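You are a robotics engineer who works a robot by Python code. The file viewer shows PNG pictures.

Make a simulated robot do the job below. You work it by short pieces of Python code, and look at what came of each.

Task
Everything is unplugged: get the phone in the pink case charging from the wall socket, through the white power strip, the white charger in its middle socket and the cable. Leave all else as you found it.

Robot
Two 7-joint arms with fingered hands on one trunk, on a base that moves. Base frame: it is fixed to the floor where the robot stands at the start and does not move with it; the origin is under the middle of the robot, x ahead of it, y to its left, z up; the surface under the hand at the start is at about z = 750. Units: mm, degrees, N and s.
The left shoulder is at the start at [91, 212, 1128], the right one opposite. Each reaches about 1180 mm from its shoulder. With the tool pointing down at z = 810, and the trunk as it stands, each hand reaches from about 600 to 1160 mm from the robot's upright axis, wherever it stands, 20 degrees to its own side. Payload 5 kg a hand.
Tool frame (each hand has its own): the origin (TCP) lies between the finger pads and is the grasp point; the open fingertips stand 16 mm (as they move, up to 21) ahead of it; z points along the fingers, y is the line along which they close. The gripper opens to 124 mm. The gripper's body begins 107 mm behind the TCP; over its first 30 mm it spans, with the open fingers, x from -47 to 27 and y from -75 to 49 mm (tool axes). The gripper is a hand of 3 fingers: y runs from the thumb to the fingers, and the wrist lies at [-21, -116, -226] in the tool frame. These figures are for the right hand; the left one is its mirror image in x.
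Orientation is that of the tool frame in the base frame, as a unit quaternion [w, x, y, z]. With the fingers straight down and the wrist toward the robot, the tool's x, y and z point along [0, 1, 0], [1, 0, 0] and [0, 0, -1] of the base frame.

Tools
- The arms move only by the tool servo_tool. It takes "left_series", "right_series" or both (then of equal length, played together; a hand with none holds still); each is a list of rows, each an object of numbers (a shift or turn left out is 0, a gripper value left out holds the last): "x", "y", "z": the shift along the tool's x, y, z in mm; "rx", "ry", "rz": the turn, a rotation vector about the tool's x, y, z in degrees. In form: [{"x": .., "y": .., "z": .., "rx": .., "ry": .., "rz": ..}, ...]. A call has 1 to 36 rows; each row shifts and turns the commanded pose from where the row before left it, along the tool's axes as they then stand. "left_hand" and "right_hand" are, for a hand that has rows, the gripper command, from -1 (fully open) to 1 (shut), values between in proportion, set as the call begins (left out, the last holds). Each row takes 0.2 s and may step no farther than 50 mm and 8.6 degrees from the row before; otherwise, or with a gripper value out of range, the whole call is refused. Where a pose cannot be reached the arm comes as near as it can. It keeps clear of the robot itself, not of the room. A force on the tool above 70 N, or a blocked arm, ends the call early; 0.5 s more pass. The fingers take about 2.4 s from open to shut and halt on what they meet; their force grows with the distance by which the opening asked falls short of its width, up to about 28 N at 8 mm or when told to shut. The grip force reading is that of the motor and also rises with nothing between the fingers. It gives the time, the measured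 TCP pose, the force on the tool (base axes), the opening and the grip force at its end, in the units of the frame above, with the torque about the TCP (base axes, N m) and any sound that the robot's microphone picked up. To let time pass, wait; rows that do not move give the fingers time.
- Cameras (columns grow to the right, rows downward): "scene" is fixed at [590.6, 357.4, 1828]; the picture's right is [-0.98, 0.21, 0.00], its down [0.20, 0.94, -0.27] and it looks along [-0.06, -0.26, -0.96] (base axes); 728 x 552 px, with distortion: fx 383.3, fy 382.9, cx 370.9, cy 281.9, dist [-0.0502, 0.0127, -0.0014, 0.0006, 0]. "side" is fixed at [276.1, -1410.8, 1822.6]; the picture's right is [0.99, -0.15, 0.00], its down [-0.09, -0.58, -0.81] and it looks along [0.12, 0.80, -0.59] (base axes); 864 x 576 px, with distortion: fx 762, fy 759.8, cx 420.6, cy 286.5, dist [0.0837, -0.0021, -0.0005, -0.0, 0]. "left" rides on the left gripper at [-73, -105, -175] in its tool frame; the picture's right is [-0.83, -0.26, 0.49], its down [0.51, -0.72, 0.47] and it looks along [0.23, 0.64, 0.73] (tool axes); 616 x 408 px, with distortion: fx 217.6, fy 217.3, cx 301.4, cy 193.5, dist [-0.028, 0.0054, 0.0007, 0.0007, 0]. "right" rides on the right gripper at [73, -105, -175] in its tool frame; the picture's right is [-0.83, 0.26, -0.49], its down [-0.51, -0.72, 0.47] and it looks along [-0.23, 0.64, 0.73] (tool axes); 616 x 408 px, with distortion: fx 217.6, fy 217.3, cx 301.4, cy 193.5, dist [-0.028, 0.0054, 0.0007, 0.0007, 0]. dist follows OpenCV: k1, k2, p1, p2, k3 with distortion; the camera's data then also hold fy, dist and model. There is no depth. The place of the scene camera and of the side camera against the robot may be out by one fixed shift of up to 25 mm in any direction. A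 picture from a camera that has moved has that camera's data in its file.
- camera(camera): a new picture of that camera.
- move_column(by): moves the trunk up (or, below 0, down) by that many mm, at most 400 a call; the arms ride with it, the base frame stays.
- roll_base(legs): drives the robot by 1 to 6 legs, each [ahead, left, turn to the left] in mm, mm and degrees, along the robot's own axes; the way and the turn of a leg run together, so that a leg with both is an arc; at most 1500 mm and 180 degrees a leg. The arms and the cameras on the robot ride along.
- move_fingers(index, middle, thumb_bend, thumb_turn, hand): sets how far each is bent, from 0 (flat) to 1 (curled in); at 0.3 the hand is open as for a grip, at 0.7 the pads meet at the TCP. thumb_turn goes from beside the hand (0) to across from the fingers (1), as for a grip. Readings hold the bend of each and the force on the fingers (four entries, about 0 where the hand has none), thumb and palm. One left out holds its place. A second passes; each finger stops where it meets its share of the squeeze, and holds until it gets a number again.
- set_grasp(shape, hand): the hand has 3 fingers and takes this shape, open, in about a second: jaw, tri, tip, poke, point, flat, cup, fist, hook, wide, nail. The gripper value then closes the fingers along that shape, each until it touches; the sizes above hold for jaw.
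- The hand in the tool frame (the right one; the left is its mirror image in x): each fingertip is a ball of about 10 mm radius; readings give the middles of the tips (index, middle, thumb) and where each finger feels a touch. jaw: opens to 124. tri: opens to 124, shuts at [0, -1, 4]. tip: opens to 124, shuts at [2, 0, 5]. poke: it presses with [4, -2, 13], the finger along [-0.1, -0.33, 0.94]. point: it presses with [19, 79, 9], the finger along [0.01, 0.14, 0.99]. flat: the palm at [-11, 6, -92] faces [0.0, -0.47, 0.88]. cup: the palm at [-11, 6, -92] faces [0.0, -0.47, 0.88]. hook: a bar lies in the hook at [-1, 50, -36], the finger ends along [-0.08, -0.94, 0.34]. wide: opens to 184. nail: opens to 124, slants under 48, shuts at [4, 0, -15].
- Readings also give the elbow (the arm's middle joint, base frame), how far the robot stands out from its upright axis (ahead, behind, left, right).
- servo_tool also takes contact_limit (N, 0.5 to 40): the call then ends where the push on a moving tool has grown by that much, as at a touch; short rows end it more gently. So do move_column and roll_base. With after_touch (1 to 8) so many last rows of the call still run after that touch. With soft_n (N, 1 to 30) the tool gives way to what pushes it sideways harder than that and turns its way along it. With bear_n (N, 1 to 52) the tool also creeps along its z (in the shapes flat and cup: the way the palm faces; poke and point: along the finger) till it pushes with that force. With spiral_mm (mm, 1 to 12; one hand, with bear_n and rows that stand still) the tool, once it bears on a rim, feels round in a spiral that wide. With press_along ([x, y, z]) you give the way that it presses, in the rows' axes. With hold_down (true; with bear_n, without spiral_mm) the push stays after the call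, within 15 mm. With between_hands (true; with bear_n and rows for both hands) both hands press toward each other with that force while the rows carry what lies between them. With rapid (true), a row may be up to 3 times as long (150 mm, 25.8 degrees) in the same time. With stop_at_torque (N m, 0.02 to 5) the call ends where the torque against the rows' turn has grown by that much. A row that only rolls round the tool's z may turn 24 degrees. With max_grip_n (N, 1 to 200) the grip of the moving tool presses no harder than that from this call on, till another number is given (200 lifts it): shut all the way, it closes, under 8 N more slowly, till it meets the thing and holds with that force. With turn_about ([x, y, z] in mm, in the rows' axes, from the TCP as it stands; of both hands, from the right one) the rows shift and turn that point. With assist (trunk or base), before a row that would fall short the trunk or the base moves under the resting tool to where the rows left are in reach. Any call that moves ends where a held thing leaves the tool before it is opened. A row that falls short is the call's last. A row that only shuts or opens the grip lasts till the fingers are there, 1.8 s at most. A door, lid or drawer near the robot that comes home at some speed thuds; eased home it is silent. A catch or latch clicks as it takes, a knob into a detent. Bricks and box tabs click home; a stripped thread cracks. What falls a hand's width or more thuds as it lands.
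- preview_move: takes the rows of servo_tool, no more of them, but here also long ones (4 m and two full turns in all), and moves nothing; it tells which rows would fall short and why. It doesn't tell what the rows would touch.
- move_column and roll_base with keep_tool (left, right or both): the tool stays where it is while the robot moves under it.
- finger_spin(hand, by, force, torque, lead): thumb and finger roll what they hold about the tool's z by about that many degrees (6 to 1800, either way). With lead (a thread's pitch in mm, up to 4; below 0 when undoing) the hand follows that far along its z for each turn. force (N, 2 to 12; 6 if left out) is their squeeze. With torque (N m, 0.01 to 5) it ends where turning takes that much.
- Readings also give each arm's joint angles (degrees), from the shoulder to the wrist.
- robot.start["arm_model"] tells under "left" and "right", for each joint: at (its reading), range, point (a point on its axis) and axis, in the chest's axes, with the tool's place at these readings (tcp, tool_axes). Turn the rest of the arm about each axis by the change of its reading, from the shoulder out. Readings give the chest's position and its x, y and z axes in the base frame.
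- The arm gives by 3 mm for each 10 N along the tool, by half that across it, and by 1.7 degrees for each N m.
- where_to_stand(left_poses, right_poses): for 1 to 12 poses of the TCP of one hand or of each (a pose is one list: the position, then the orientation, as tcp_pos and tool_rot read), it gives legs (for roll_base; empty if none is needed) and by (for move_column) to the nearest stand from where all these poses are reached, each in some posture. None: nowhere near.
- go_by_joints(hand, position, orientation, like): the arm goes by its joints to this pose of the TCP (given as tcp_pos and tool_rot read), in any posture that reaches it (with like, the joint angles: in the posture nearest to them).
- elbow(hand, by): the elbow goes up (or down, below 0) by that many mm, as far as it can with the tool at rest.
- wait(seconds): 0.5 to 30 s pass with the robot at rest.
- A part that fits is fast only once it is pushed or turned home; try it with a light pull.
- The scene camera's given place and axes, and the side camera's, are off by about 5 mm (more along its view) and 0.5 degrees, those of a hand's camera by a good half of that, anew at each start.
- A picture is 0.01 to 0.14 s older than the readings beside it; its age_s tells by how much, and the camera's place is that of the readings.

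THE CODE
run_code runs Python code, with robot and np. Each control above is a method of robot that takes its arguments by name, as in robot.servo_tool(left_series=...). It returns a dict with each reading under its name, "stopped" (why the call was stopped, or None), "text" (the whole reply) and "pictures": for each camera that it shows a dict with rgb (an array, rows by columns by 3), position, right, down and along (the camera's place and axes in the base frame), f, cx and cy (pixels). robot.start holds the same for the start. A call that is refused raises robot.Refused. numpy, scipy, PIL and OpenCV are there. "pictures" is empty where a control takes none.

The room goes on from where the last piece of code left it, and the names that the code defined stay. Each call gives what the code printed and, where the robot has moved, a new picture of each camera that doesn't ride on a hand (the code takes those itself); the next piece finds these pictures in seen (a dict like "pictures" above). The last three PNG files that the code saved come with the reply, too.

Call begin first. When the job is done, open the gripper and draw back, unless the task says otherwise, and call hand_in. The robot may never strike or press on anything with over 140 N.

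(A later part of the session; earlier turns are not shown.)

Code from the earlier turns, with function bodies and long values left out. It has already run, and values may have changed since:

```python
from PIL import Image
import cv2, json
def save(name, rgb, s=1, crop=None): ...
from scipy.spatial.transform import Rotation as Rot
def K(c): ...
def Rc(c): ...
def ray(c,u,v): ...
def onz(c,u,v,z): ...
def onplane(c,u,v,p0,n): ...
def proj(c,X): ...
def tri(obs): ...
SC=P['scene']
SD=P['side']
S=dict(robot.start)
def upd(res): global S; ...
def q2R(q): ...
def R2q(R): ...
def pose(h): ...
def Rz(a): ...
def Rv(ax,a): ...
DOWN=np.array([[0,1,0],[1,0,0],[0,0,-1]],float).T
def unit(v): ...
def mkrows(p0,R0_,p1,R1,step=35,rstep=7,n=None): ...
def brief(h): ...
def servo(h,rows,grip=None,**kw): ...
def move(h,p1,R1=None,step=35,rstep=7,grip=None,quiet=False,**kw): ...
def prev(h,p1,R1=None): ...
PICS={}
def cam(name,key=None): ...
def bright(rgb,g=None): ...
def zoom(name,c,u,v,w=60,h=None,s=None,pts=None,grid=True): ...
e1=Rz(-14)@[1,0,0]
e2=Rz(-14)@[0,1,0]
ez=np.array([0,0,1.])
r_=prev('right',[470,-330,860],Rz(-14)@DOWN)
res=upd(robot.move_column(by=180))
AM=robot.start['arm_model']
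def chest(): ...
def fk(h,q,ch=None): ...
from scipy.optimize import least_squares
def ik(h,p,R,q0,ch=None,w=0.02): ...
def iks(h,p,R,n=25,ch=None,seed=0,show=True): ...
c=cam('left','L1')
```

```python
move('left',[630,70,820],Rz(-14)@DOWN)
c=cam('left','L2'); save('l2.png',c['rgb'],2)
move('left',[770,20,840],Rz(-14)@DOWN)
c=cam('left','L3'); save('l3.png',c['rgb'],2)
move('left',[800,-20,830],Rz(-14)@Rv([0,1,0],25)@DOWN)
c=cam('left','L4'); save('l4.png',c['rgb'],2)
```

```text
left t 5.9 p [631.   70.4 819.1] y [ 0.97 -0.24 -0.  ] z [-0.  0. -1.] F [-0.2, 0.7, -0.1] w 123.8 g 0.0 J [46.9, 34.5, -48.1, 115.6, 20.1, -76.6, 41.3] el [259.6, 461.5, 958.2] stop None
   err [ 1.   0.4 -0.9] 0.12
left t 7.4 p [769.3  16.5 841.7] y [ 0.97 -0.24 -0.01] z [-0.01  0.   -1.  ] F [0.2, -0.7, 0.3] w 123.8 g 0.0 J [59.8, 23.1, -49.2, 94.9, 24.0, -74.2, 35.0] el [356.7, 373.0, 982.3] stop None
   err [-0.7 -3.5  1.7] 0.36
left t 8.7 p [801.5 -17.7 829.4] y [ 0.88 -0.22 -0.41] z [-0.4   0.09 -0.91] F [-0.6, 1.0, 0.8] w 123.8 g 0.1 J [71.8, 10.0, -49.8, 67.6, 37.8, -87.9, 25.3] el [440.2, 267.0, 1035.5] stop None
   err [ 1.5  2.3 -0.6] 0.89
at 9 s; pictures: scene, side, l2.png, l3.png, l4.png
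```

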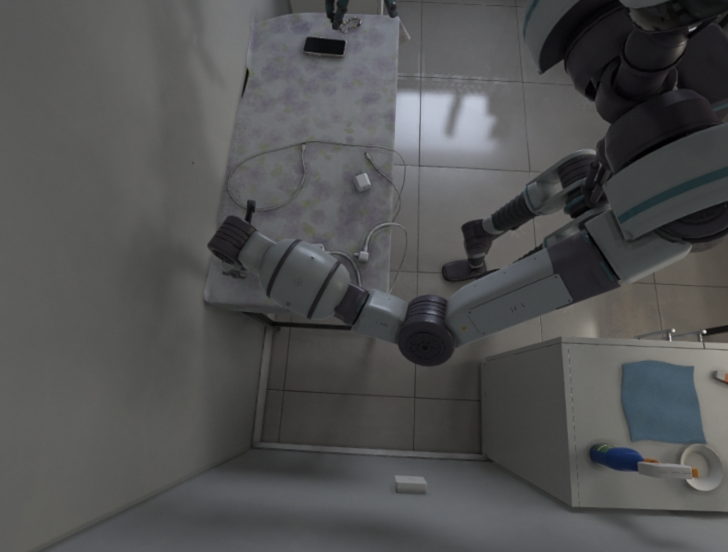

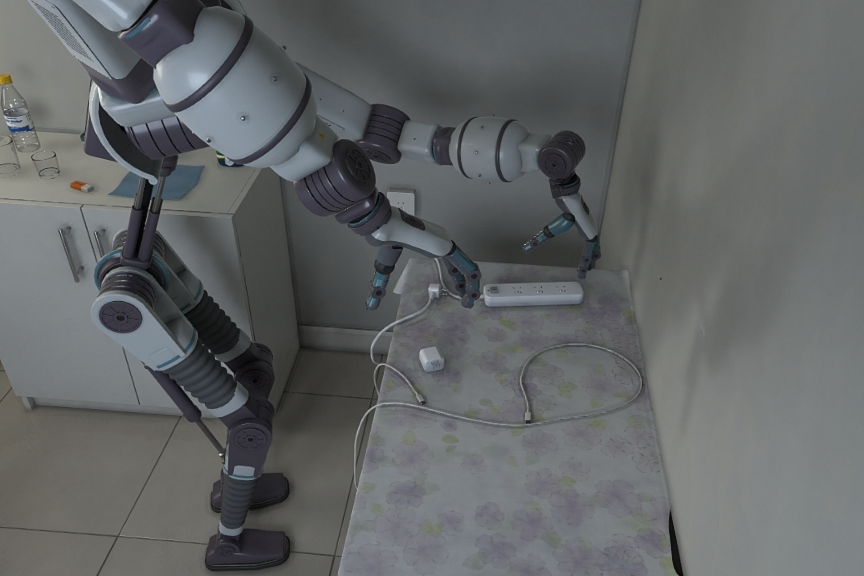

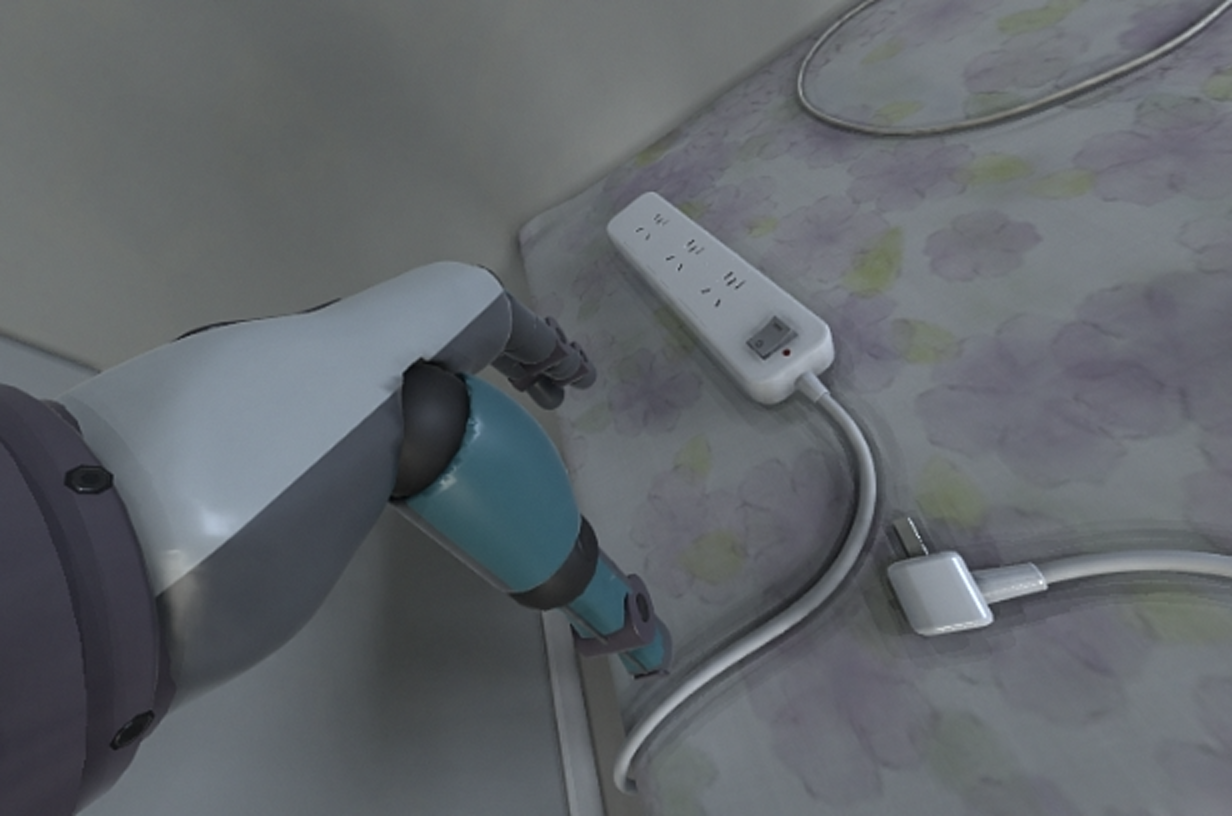

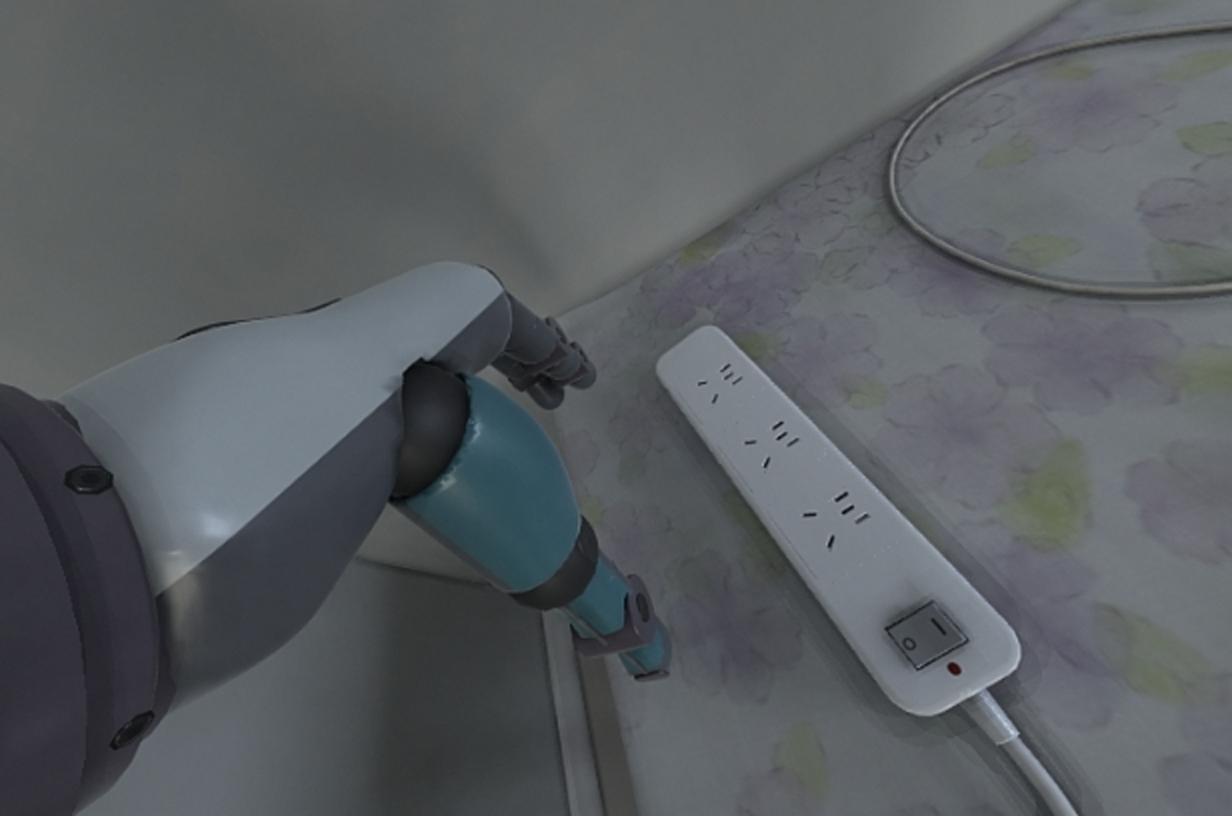

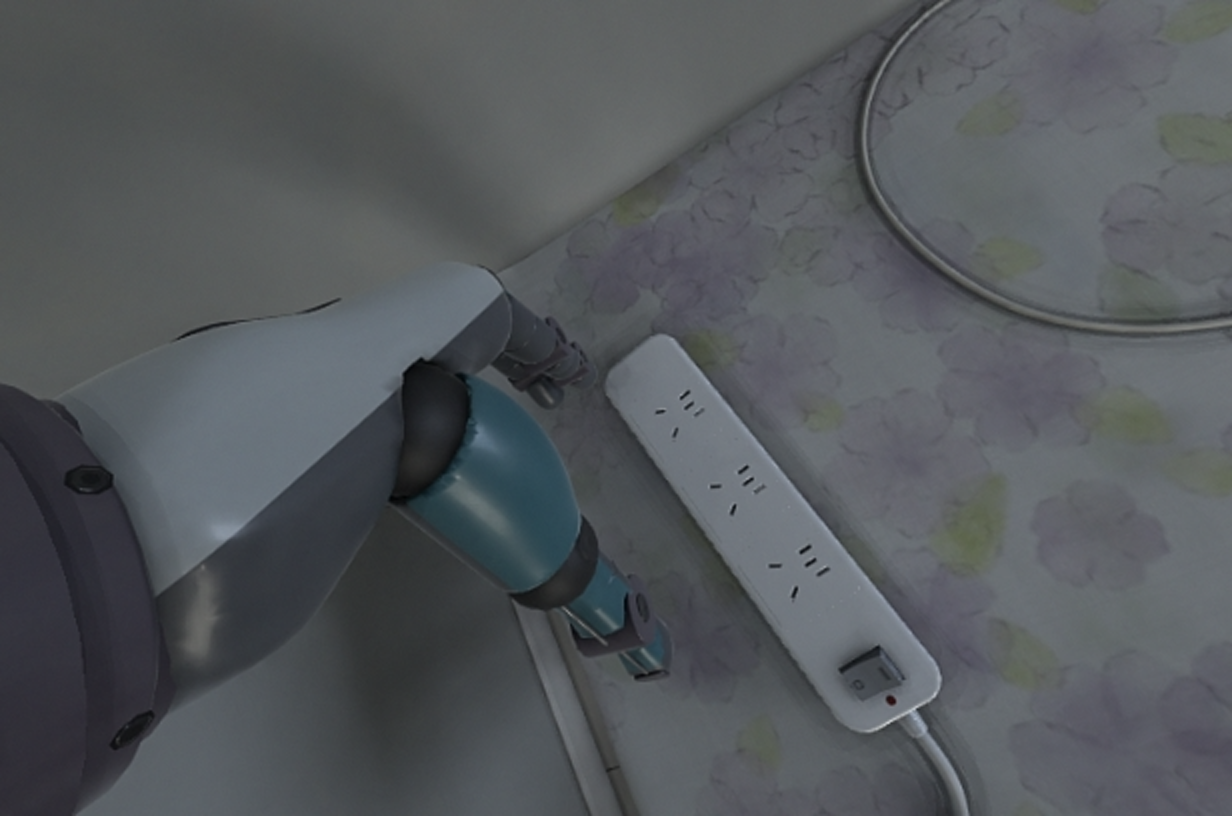

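```python
move('left',[720,40,830],Rz(-14)@Rv([0,1,0],25)@DOWN)
c=cam('left','L5'); u,v=proj(c,[535,15,767]); zoom('z1.png',c,u,v,60)
move('left',[640,-10,840],Rz(-45)@Rv([0,1,0],20)@DOWN)
c=cam('left','L6'); u,v=proj(c,[535,15,767]); zoom('z2.png',c,u,v,60)
move('left',[640,40,840],Rz(20)@Rv([0,1,0],15)@DOWN)
c=cam('left','L7'); u,v=proj(c,[535,15,767]); zoom('z3.png',c,u,v,60)
```

```text
left t 9.7 p [719.6  40.2 830. ] y [ 0.88 -0.22 -0.42] z [-0.41  0.11 -0.91] F [-0.7, 0.2, 0.8] w 123.9 g 0.0 J [64.4, 20.2, -48.9, 86.8, 39.0, -93.5, 30.0] el [386.4, 351.6, 1002.0] stop None
   err [-0.4  0.2  0. ] 0.22
z1.png origin 398 300 scale 8
left t 11.0 p [639.4 -10.6 841.4] y [ 0.66 -0.67 -0.34] z [-0.23  0.25 -0.94] F [-0.2, 0.3, -1.0] w 123.9 g 0.1 J [62.1, 22.7, -53.9, 99.8, 44.2, -89.7, 10.5] el [372.4, 369.2, 993.3] stop None
   err [-0.6 -0.6  1.4] 0.69
z2.png origin 342 232 scale 8
left t 13.5 p [638.2  40.1 839.6] y [ 0.9   0.33 -0.27] z [-0.25 -0.1  -0.96] F [0.8, -1.3, -0.5] w 123.9 g 0.0 J [52.1, 21.6, -45.1, 107.6, 19.2, -104.9, 66.7] el [312.8, 363.9, 941.7] stop None
   err [-1.8  0.1 -0.4] 0.8
z3.png origin 293 277 scale 8
at 13 s; pictures: scene, side, z1.png, z2.png, z3.png
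```

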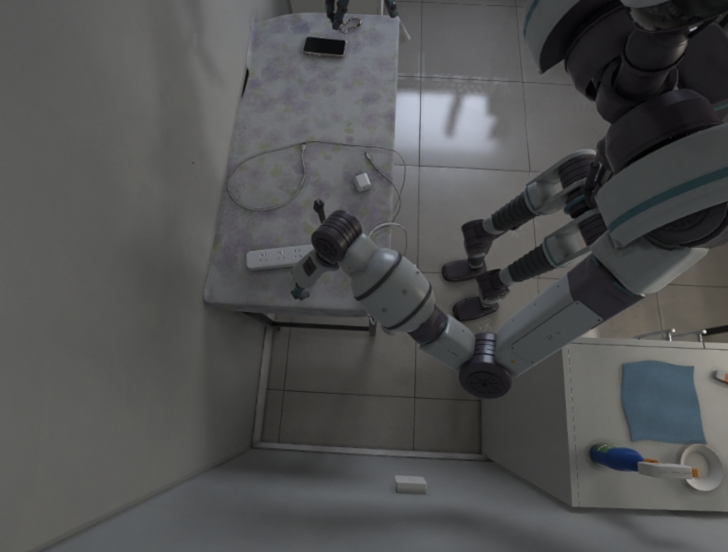

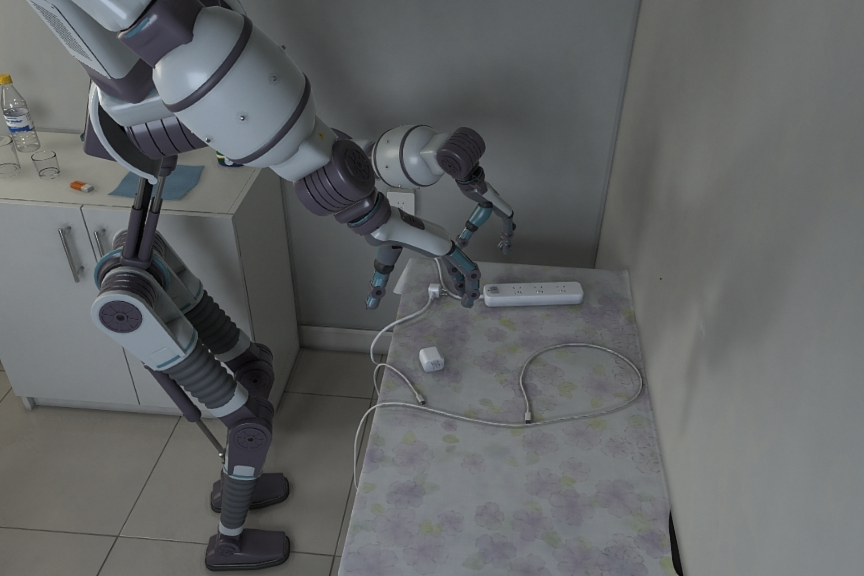

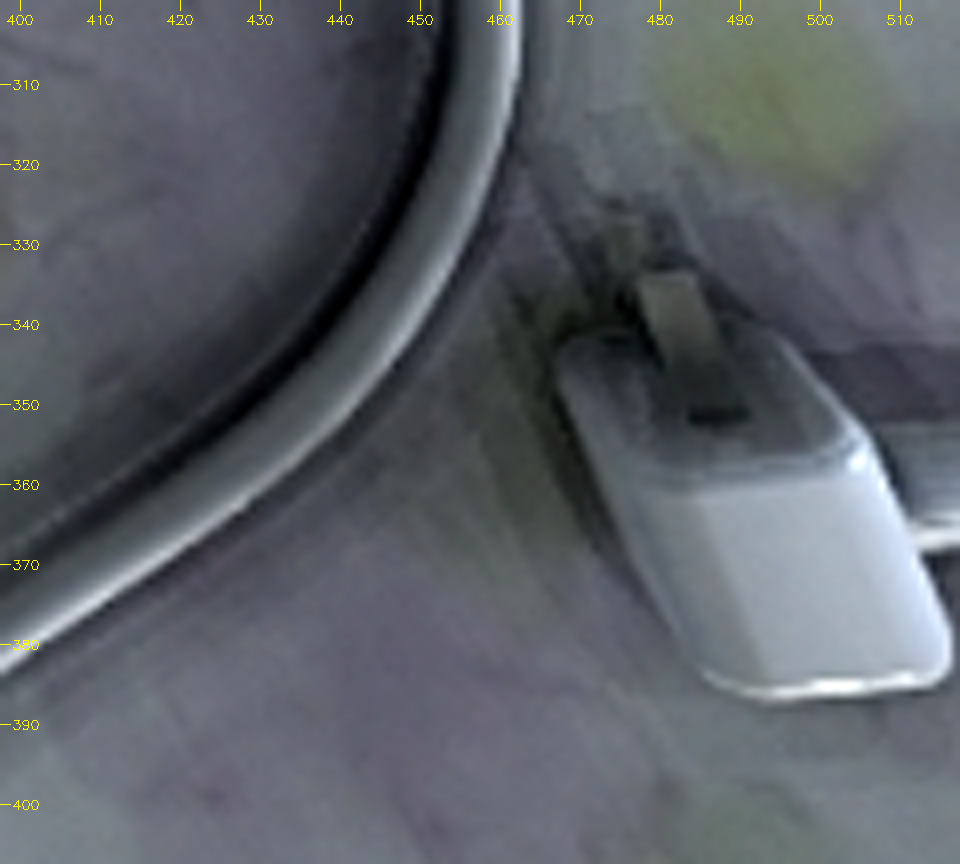

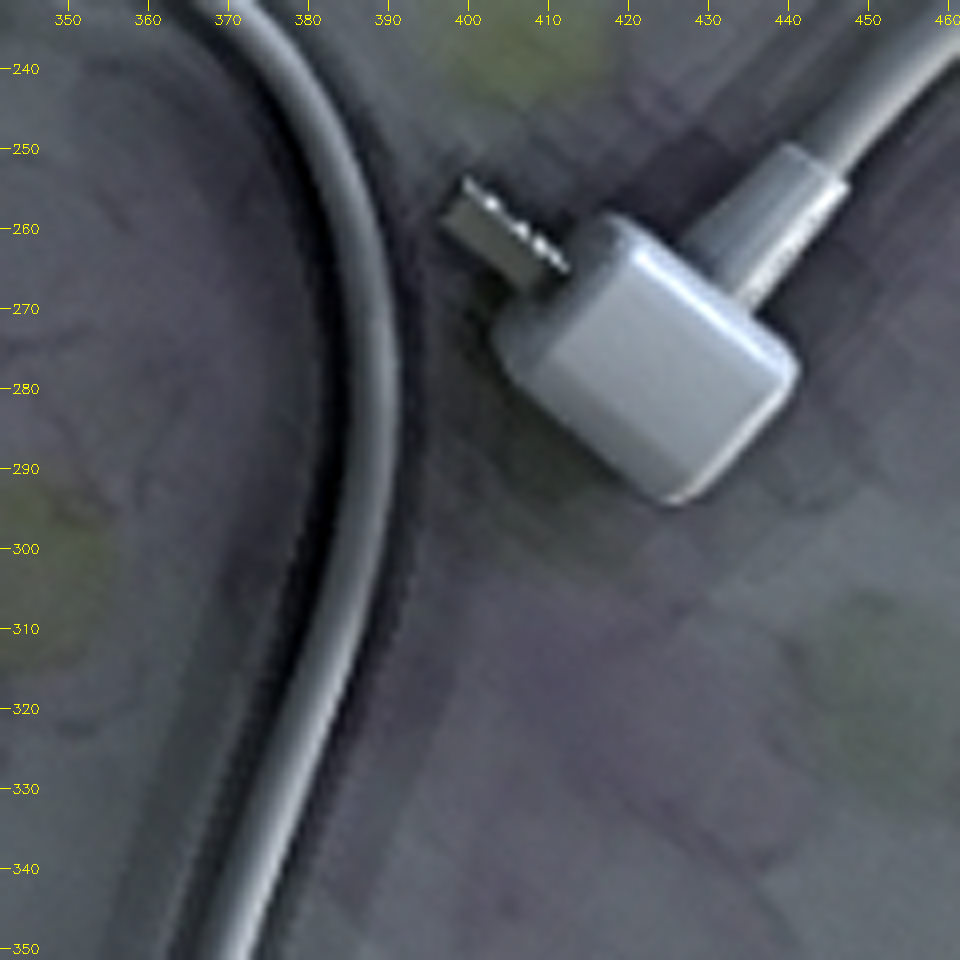

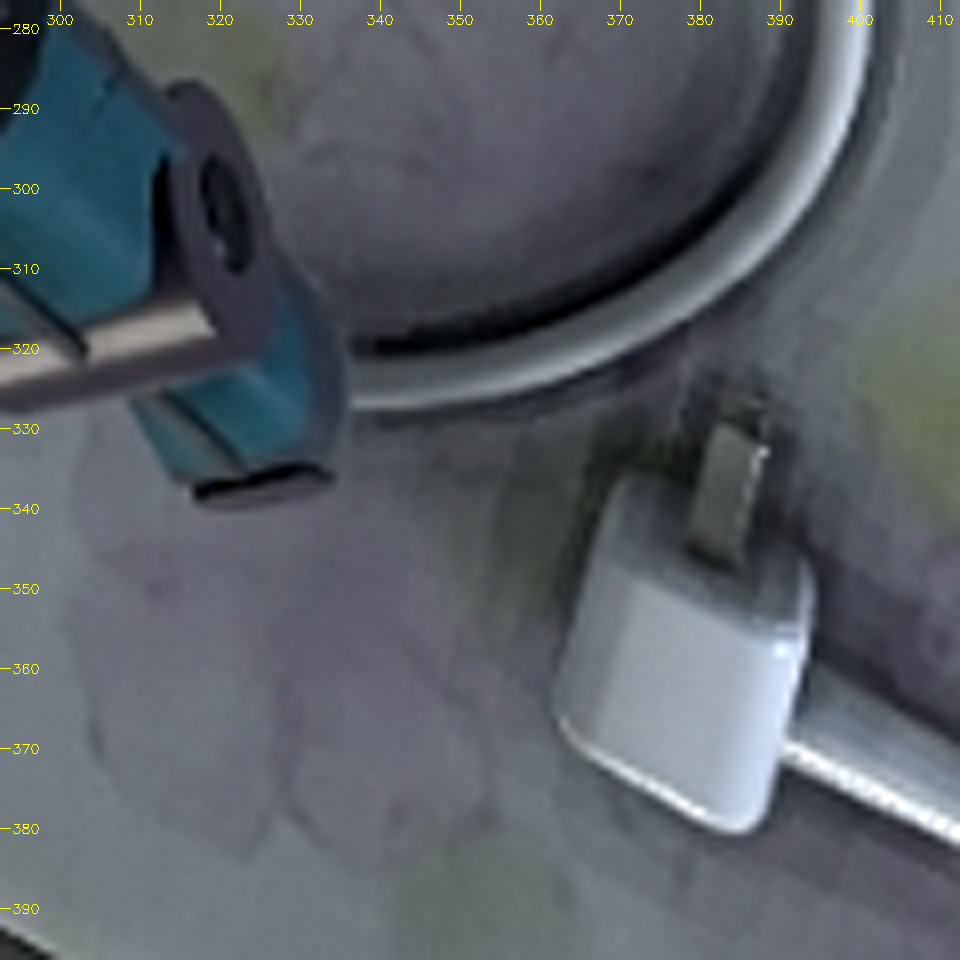

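```python
def ortho(c,p0,ax,ay,w,h,res=0.5):
    xs=(np.arange(int(w/res))+.5)*res-w/2; ys=(np.arange(int(h/res))+.5)*res-h/2
    X=np.array(p0,float)+xs[None,:,None]*np.array(ax)+ys[:,None,None]*np.array(ay)
    Y=(X-c['position'])@Rc(c)
    z=np.maximum(Y[...,2],1e-3); x=Y[...,0]/z; y=Y[...,1]/z; r2=x*x+y*y
    k1,k2,p1,p2,k3=c['dist']
    f=1+k1*r2+k2*r2*r2
    u=(x*f+2*p1*x*y+p2*(r2+2*x*x))*c['f']+c['cx']; v=(y*f+p1*(r2+2*y*y)+2*p2*x*y)*c['fy']+c['cy']
    bad=(Y[...,2]<5)|(r2>4)
    u[bad]=-10;v[bad]=-10
    im=cv2.remap(c['rgb'],u.astype(np.float32),v.astype(np.float32),cv2.INTER_CUBIC)
    return im,u,v,X
def handmask(c):
    m=np.ones(c['rgb'].shape[:2],np.uint8)
    poly=np.array([(0,170),(90,150),(225,120),(260,140),(305,180),(305,260),(345,320),(340,350),(300,350),(200,270),(130,370),(100,408),(0,408)])
    if c['hand']=='right': poly=np.c_[602-poly[:,0],poly[:,1]]; poly[poly[:,0]==602,0]=616
    cv2.fillPoly(m,[poly.astype(np.int32)],0); m[:3]=0;m[-3:]=0;m[:,:3]=0;m[:,-3:]=0
    return m
def tracks(keys,center,w,h,z=750,res=1.0,T=16,Sr=10):
    O=[]
    for k in keys:
        c=PICS[k]; im,u,v,X=ortho(c,[center[0],center[1],z],e1,-e2,w,h,res)
        m=cv2.remap(handmask(c),u.astype(np.float32),v.astype(np.float32),cv2.INTER_NEAREST)
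        g=im.astype(np.float32)
        g=cv2.GaussianBlur(g,(0,0),1.0)-cv2.GaussianBlur(g,(0,0),7)
        gu=np.gradient(u);gv=np.gradient(v)
        J=np.abs(gu[0]*gv[1]-gu[1]*gv[0])
        m=m*(J>0.25*res*res)
        O.append((g,m,u,v,X,J))
    out=[]
    H,W=O[0][1].shape
    for y in range(T+Sr,H-T-Sr,T):
        for x in range(T+Sr,W-T-Sr,T):
            vis=[i for i,o in enumerate(O) if o[1][y-T-Sr:y+T+Sr+1,x-T-Sr:x+T+Sr+1].all()]
            if len(vis)<3: continue
            ref=max(vis,key=lambda i:O[i][5][y,x])
            t=O[ref][0][y-T:y+T+1,x-T:x+T+1]
            if t.std()>4.5 or np.abs(t).max()>22: continue
            obs=[(keys[ref],O[ref][2][y,x],O[ref][3][y,x])]
            for i in vis:
                if i==ref: continue
                r=cv2.matchTemplate(O[i][0][y-T-Sr:y+T+Sr+1,x-T-Sr:x+T+Sr+1],t,cv2.TM_CCOEFF_NORMED)
                _,mx,_,(a,b)=cv2.minMaxLoc(r)
                if mx<0.75 or a in(0,2*Sr) or b in(0,2*Sr): continue
                da=(r[b,a-1]-r[b,a+1])/(2*(r[b,a-1]-2*mx+r[b,a+1])); db=(r[b-1,a]-r[b+1,a])/(2*(r[b-1,a]-2*mx+r[b+1,a]))
                xx=x+a-Sr+da; yy=y+b-Sr+db
                uu=cv2.getRectSubPix(O[i][2].astype(np.float32),(1,1),(float(xx),float(yy)))[0,0]; vv=cv2.getRectSubPix(O[i][3].astype(np.float32),(1,1),(float(xx),float(yy)))[0,0]
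                obs.append((keys[i],uu,vv))
            if len(obs)>=3: out.append(obs)
    return out
for k,c in PICS.items():
    print(k,(c['position']-c['tcp'])@c['R'],(c['R'].T@Rc(c))[:,2].round(4))
keysL=['L%d'%i for i in range(1,8)]
TL=tracks(keysL,[680,-110],480,600); print(len(TL),sum(len(t) for t in TL))
from collections import Counter
print(Counter(o[0] for t in TL for o in t))
```

```text
L1 [ -73.42 -106.89 -173.55] [0.23 0.64 0.73]
L2 [ -73.63 -106.18 -175.02] [0.23 0.64 0.73]
L3 [ -73.74 -106.37 -175.43] [0.23 0.64 0.73]
L4 [ -74.66 -106.92 -174.38] [0.23 0.64 0.73]
L5 [ -73.36 -106.76 -174.81] [0.23 0.64 0.73]
L6 [ -74.74 -105.65 -175.04] [0.23 0.64 0.73]
L7 [ -73.46 -105.28 -173.55] [0.23 0.64 0.73]
226 1036
Counter({'L5': 185, 'L7': 168, 'L2': 158, 'L6': 142, 'L1': 139, 'L4': 137, 'L3': 107})
at 13 s; pictures: none, as the robot has not moved
```

```python
def corr(c,d):
    c2=dict(c); R=Rc(c); R2=R@Rot.from_rotvec(np.radians(d[3:6])).as_matrix()
    c2['position']=np.array(c['position'])+R@d[:3]; c2['right'],c2['down'],c2['along']=R2.T
    return c2
def normpts(c,uv):
    return cv2.undistortPointsIter(np.array(uv,float)[:,None,:],K(c),np.array(c['dist'],float),None,None,(3,50,1e-9))[:,0]
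def BA(TR,keys,perview=True,sp=0.5,sr=0.1,zfix=None,d0=None):
    idx={k:i for i,k in enumerate(keys)}
    ti=np.array([j for j,t in enumerate(TR) for o in t]); ki=np.array([idx[o[0]] for t in TR for o in t]); uv=np.array([o[1:] for t in TR for o in t])
    n=normpts(PICS[keys[0]],uv); dirs=np.c_[n,np.ones(len(n))]
    hs=np.array([0 if PICS[k]['hand']=='left' else 1 for k in keys])
    def f(x,full=False):
        z=x[12]; pv=x[13:].reshape(-1,6) if perview else np.zeros((len(keys),6))
        cs=[corr(PICS[k],x[6*hs[i]:6*hs[i]+6]+pv[i]) for i,k in enumerate(keys)]
        Rs=np.array([np.stack([c['right'],c['down'],c['along']],1) for c in cs]); Ps=np.array([c['position'] for c in cs])
        d=np.einsum('nij,nj->ni',Rs[ki],dirs); X=Ps[ki]+d*((z-Ps[ki,2])/d[:,2])[:,None]
        M=np.zeros((len(TR),3)); np.add.at(M,ti,X); M/=np.bincount(ti)[:,None]
        r=(X-M[ti])[:,:2]
        if full: return r
        r=r.ravel()/0.4; r=np.sign(r)*np.sqrt(np.log1p(r*r))
        pri=[x[:12]/np.tile([2.5]*3+[0.3]*3,2),(pv/np.array([sp]*3+[sr]*3)).ravel()]
        if zfix is not None: pri.append([(z-zfix)/0.3])
        return np.concatenate([r]+pri)
    x0=np.r_[np.zeros(12) if d0 is None else d0,750,np.zeros(6*len(keys) if perview else 0)]
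    s=least_squares(f,x0,x_scale='jac')
    r=f(s.x,True); cov=np.linalg.inv(s.jac.T@s.jac)
    print('L',s.x[:6],'R',s.x[6:12],'z',s.x[12].round(2),'med',np.median(np.linalg.norm(r,axis=1)).round(3)); print(' sd',np.sqrt(np.diag(cov))[:13])
    if perview: print(s.x[13:].reshape(-1,6))
    return s.x
x=BA(TL,keysL,False); x=BA(TL,keysL,True)
```

```text
L [ 1.96 -0.45  4.42 -0.1   0.35 -0.55] R [0. 0. 0. 0. 0. 0.] z 748.27 med 0.626
 sd [0.14 0.15 0.13 0.02 0.02 0.02 2.5  2.5  2.5  0.3  0.3  0.3  0.1 ]
L [ 2.9  -0.64  4.73 -0.08  0.12 -0.43] R [-0. -0.  0. -0.  0.  0.] z 748.64 med 0.086
 sd [0.74 0.79 1.22 0.08 0.08 0.11 2.5  2.5  2.5  0.3  0.3  0.3  1.07]
[[-0.54  0.1  -0.55  0.01  0.03 -0.06]
 [ 0.31 -0.97 -0.18 -0.03  0.04 -0.03]
 [-0.3   0.45  0.6  -0.08  0.02  0.04]
 [ 0.37 -0.37  0.25  0.02 -0.03  0.05]
 [ 0.6   0.49 -0.12  0.11  0.01  0.01]
 [ 0.03  0.53  0.86  0.   -0.04 -0.02]
 [-0.36 -0.26 -0.66 -0.04 -0.01 -0.04]]
at 13 s; pictures: none, as the robot has not moved
```

```python
CAL={'left':x[:6].copy(),'right':np.zeros(6)}
def RM(a,b,z): return a*e1+b*e2+z*ez
def ab(p): p=np.array(p); return np.stack([p@e1,p@e2,p[...,2]],-1)
def Ryz(y,z):
    z=unit(z); y=unit(np.array(y)-np.dot(y,z)*z); return np.stack([np.cross(y,z),y,z],1)
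print('socket',ab([532,651,634]),'plug',ab([535,15,767]),'charger',ab([480,-243,765]),'phone',ab([490,-810,760]))
print('right over charger'); iks('right',[520,-340,860],Rz(-14)@DOWN)
for sg in (1,-1):
  for t in (0,35):
    print('left at wall y=',sg,'tilt',t); iks('left',RM(359,730,634),Ryz(sg*e1,e2*np.cos(np.radians(t))-ez*np.sin(np.radians(t))),n=12)
```

```text
socket [358.71 760.36 634.  ] plug [515.48 143.98 767.  ] charger [ 524.53 -119.66  765.  ] phone [ 671.4 -667.4  760. ]
right over charger
1 margin 11 [ 77.  78. -90. 133.  23. -66.  88.] el [ 163. -673. 1238.] wr [ 402. -333. 1086.]
19 margin 11 [  91.   78. -105.  133.   23.  -64.   91.] el [ 177. -672. 1258.] wr [ 402. -333. 1086.]
12 margin 11 [ 64.  78. -76. 133.  23. -67.  85.] el [ 152. -673. 1220.] wr [ 402. -333. 1086.]
4 margin 11 [-39. 125.  13. 133.  16. -54. 124.] el [ 307. -601. 1425.] wr [ 402. -333. 1086.]
0 margin 11 [ 43.  75. -53. 133.  23. -69.  79.] el [ 130. -668. 1183.] wr [ 402. -333. 1086.]
11 margin 11 [ 36.  74. -45. 133.  23. -70.  77.] el [ 120. -664. 1165.] wr [ 402. -333. 1086.]
22 margin 11 [ 18.  -5.  21. 133.   1. -93.  -8.] el [  70. -185.  833.] wr [ 403. -333. 1086.]
10 margin 11 [ 21. -11.  25. 133.  -2. -93. -16.] el [  92. -133.  840.] wr [ 403. -333. 1086.]
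left at wall y= 1 tilt 0
7 margin 50 [  6.  27.  -8.  79. -91. -48.  39.] el [-19. 427. 889.] wr [358. 431. 655.]
6 margin 44 [   5.   21.    1.   79. -100.  -41.   40.] el [-27. 381. 869.] wr [358. 431. 655.]
8 margin 43 [ 18.  47. -45.  79. -65. -72.  44.] el [ 67. 546. 969.] wr [358. 431. 655.]
4 margin 41 [   6.   18.    5.   79. -104.  -38.   41.] el [-28. 359. 862.] wr [358. 431. 655.]
9 margin 40 [ 23.  50. -53.  79. -61. -75.  46.] el [ 87. 558. 982.] wr [358. 431. 655.]
11 margin 39 [ 23.  50. -55.  79. -61. -76.  47.] el [ 91. 560. 985.] wr [358. 431. 655.]
10 margin 31 [   7.    8.   17.   79.   57.   28. -132.] el [-18. 290. 843.] wr [358. 431. 655.]
0 margin 28 [ 43.  54. -87.  79. -46. -87.  55.] el [ 174.  579. 1030.] wr [358. 431. 655.]
left at wall y= 1 tilt 35
0 margin 49 [ 34.  67. -68.  95. -29. -58.  61.] el [ 116.  640. 1107.] wr [371. 482. 781.]
4 margin 49 [  3.  49. -16.  95. -34. -44.  32.] el [-10. 564. 993.] wr [371. 482. 781.]
11 margin 49 [ 18.  63. -46.  95. -32. -53.  52.] el [  68.  626. 1071.] wr [371. 482. 781.]
9 margin 35 [  5.  12.  22.  95. -12. -26. -35.] el [-36. 323. 853.] wr [371. 482. 781.]
6 margin 34 [  6.  11.  23.  95. -10. -25. -39.] el [-33. 312. 850.] wr [371. 482. 781.]
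7 margin 30 [  7.   7.  27.  95.  -4. -25. -49.] el [-20. 283. 842.] wr [371. 482. 781.]
10 margin 10 [  24.  -13.   55.   95.   26.  -31. -110.] el [108. 131. 842.] wr [371. 482. 781.]
1 margin 10 [  60.   68. -101.   95.  154.   63. -109.] el [ 178.  642. 1146.] wr [371. 482. 781.]
left at wall y= -1 tilt 0
3 margin 22 [  43.   -1.   41.   38. -112.  -86. -147.] el [266. 224. 883.] wr [583. 375. 613.]
5 margin 17 [ 65.  -6. 116.  38.  -9.  74.  54.] el [380. 195. 963.] wr [583. 375. 613.]
6 margin 16 [58. -7. 94. 38. 15. 75. 47.] el [346. 184. 935.] wr [583. 375. 613.]
7 margin 13 [  39.   12.   -4.   38.  -67. -102. -146.] el [236. 311. 881.] wr [583. 375. 613.]
2 margin 9 [  55.   -7.   83.   38. -155.  -76. -137.] el [330. 184. 923.] wr [583. 375. 613.]
1 margin 7 [ 41.  19. -26.  38. 136. 108.  38.] el [242. 352. 895.] wr [583. 375. 613.]
8 margin 4 [  43.   23.  -40.   38.  -30. -111. -138.] el [253. 374. 909.] wr [583. 375. 613.]
9 margin 2 [  48.   26.  -60.   38.  -10. -113. -132.] el [275. 396. 930.] wr [583. 375. 613.]
left at wall y= -1 tilt 35
10 margin 9 [ 47. -14.  59.  68.  82.  69. -15.] el [281. 124. 900.] wr [590. 402. 746.]
6 margin 7 [ 42. -11.  49.  68. -89. -75. 165.] el [253. 148. 881.] wr [590. 402. 746.]
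3 margin 7 [ 75. -16. 112.  68.  26.  44.   6.] el [ 429.  108. 1036.] wr [590. 402. 746.]
5 margin 7 [ 48. -14.  60.  68. -99. -68. 165.] el [286. 121. 903.] wr [590. 402. 746.]
1 margin 5 [ 31.  26. -15.  68. 155. 110.   7.] el [171. 409. 892.] wr [590. 402. 746.]
9 margin 5 [  48.   43.  -62.   68.   20. -110. -147.] el [242. 516. 995.] wr [590. 402. 746.]
8 margin 3 [  44.   41.  -52.   68.   12. -112. -152.] el [224. 504. 974.] wr [590. 402. 746.]
7 margin 3 [  36.   34.  -32.   68.   -7. -112. -163.] el [190. 462. 927.] wr [590. 402. 746.]
at 13 s; pictures: none, as the robot has not moved
```

```python
def Rwall(t): return Ryz(e1,e2*np.cos(np.radians(t))-ez*np.sin(np.radians(t)))
def elb(h): print('   elbow room',ab(S[h+'_elbow']))
move('left',RM(600,220,960),Rz(-14)@DOWN); elb('left')
move('left',RM(500,450,900),Rwall(60)); elb('left')
move('left',RM(420,580,780),Rwall(40)); elb('left')
c=cam('left','W1'); save('l.png',c['rgb'],2)
```

```text
left t 15.1 p [636.4  66.7 958.3] y [ 0.97 -0.24 -0.  ] z [ 0.    0.01 -1.  ] F [-0.3, 1.0, 0.0] w 123.9 g 0.1 J [56.7, 33.6, -44.2, 122.6, 29.0, -91.2, 41.4] el [319.9, 455.3, 997.2] stop None
   err [ 1.   -1.61 -1.7 ] 0.49
   elbow room [200.25 519.17 997.2 ]
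left t 17.2 p [593.4 316.1 900.8] y [ 0.97 -0.24 -0.  ] z [ 0.12  0.48 -0.87] F [0.3, 0.3, -0.6] w 123.9 g 0.1 J [47.5, 59.3, -48.0, 129.5, 14.4, -84.1, 33.3] el [195.5, 610.3, 1084.9] stop None
   err [-0.61  0.43  0.8 ] 0.3
   elbow room [  42.05  639.47 1084.9 ]
left t 18.9 p [546.4 461.2 780.1] y [ 0.97 -0.24 -0.  ] z [ 0.18  0.74 -0.64] F [-0.4, 0.2, -0.4] w 123.9 g 0.0 J [34.1, 66.9, -55.7, 120.2, -13.4, -75.0, 39.9] el [122.8, 640.7, 1109.3] stop None
   err [-1.44  0.04  0.1 ] 0.24
   elbow room [ -35.85  651.38 1109.3 ]
at 19 s; pictures: scene, side, l.png
```

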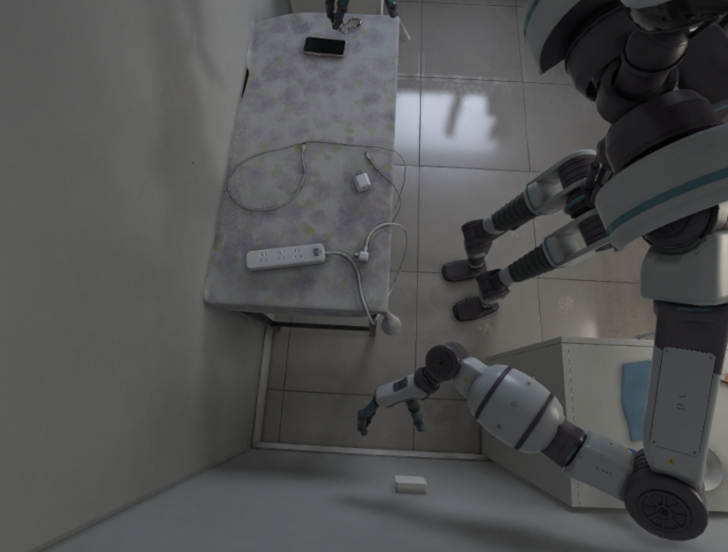

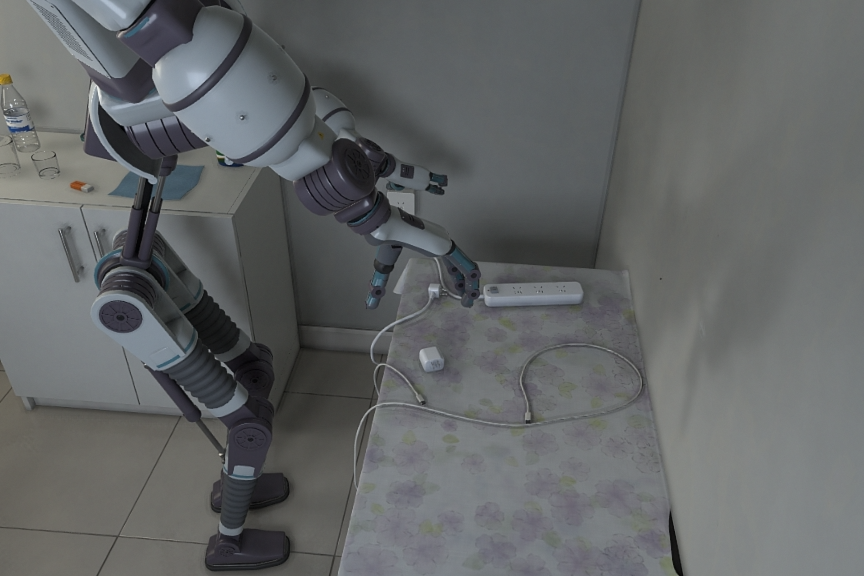

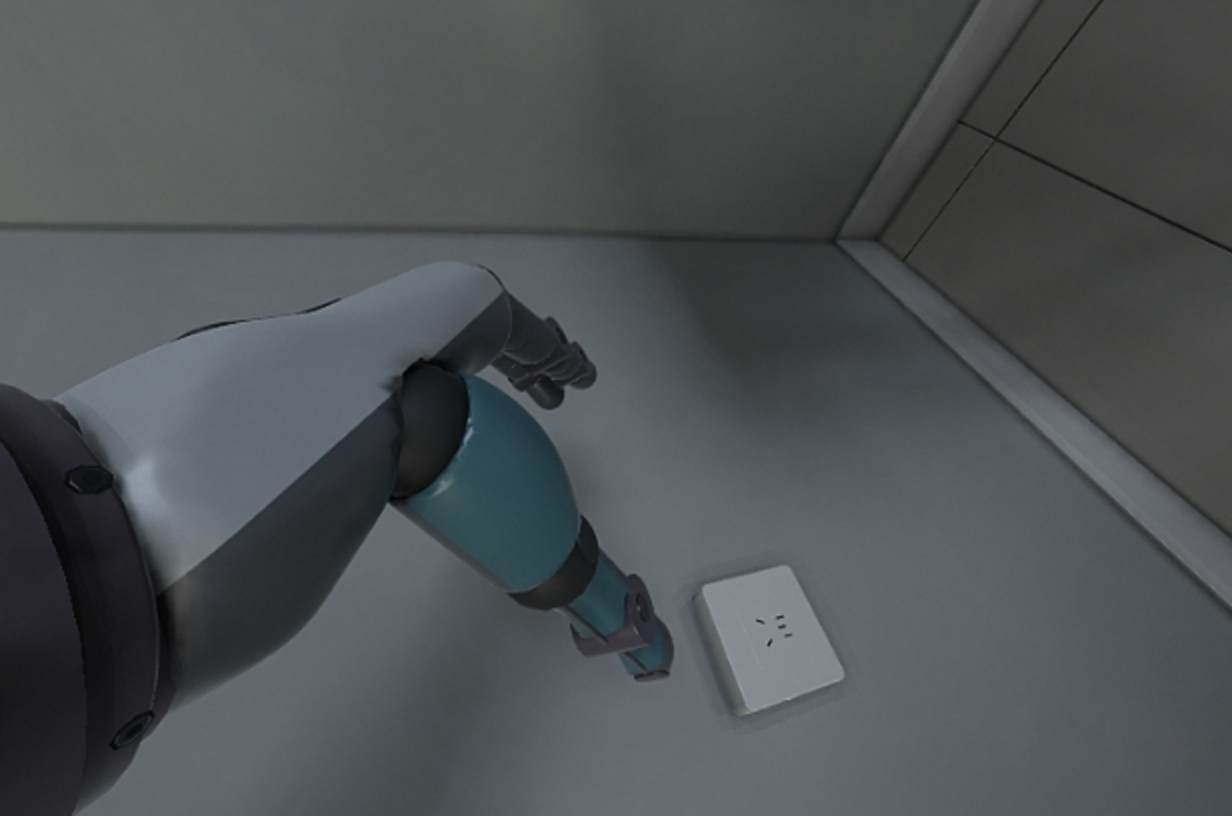

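```python
X,rs=tri([(SC,563,338),(SD,234,215)]); print('cab corner',ab(X),rs)
zc=X[2]
B=onz(SC,601,454,zc); print('bottle base',ab(B), ab(onz(SD,229,160,zc)))
for z in range(1000,1200,25): print(z,ab(onz(SC,690,471,z)),ab(onz(SC,640,468,z)))
p,R,pts,ax=fk('left',S['left_joint angles']); print(ab(pts))
save('a.png',SC['rgb'],4,(540,380,728,552)); save('b.png',seen['scene']['rgb'],4,(540,380,728,552))
```

```text
cab corner [-26.79 350.6  814.2 ] [4.26 4.26]
bottle base [-92.82 640.42 814.2 ] [-136.4   657.89  814.2 ]
1000 [-169.07  643.7  1000.  ] [ -64.93  638.81 1000.  ]
1025 [-149.27  639.05 1025.  ] [ -48.28  634.31 1025.  ]
1050 [-129.48  634.4  1050.  ] [ -31.63  629.81 1050.  ]
1075 [-109.68  629.75 1075.  ] [ -14.98  625.3  1075.  ]
1100 [ -89.88  625.1  1100.  ] [   1.68  620.8  1100.  ]
1125 [ -70.09  620.45 1125.  ] [  18.33  616.3  1125.  ]
1150 [ -50.29  615.8  1150.  ] [  34.98  611.79 1150.  ]
1175 [ -30.49  611.15 1175.  ] [  51.63  607.29 1175.  ]
[[  17.44  135.64 1311.31]
 [  -2.82  216.96 1311.28]
 [ -21.22  348.44 1256.69]
 [ -35.74  650.26 1107.94]
 [  80.28  594.37 1039.53]
 [ 304.92  420.39  942.21]
 [ 337.71  454.15  913.76]]
at 19 s; pictures: a.png, b.png
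```

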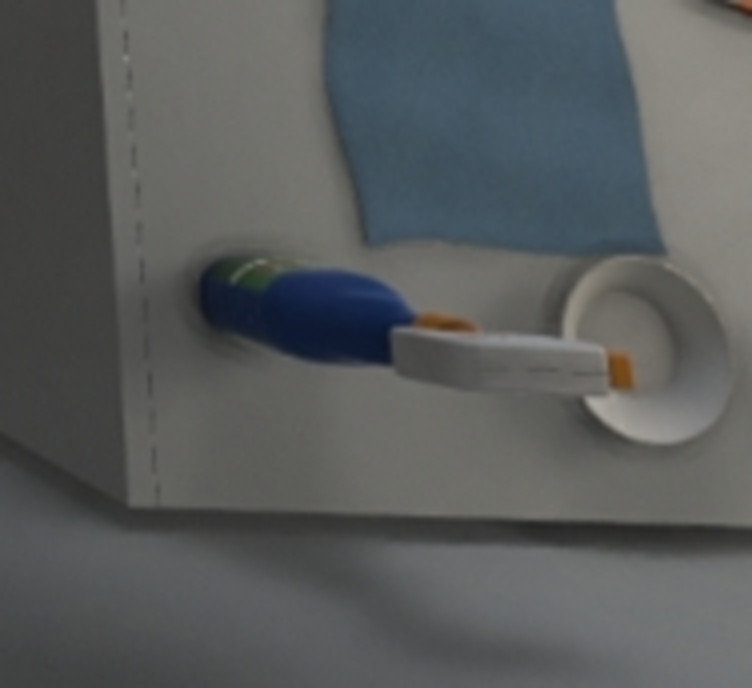

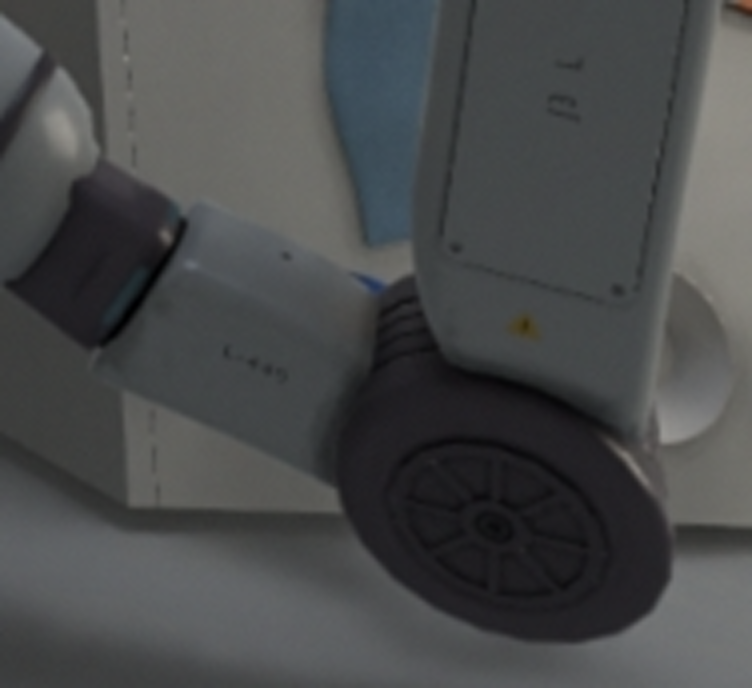

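```python
move('left',RM(520,440,910),Rwall(60)); elb('left')
move('left',RM(640,220,960),Rz(-14)@DOWN); elb('left')
c=cam('scene'); save('b.png',np.hstack([SC['rgb'][380:552,540:728],c['rgb'][380:552,540:728]]),3)
```

```text
left t 20.6 p [612.9 300.3 910.6] y [ 0.97 -0.24  0.  ] z [ 0.12  0.49 -0.86] F [0.3, 1.0, 0.9] w 123.9 g 0.2 J [49.8, 55.8, -48.2, 127.9, 13.9, -86.7, 31.6] el [216.4, 592.1, 1072.6] stop None
   err [ 1.9  -0.83  0.6 ] 0.38
   elbow room [  66.73  626.86 1072.6 ]
left t 22.8 p [673.2  58.8 961.2] y [ 0.97 -0.24 -0.  ] z [-0. -0. -1.] F [0.2, -0.3, 0.0] w 123.9 g 0.0 J [58.8, 31.0, -43.5, 117.1, 29.6, -89.9, 39.2] el [333.6, 438.3, 996.5] stop None
   err [-1.01  0.16  1.2 ] 0.49
   elbow room [217.66 505.99 996.5 ]
at 23 s; pictures: scene, side, b.png
```

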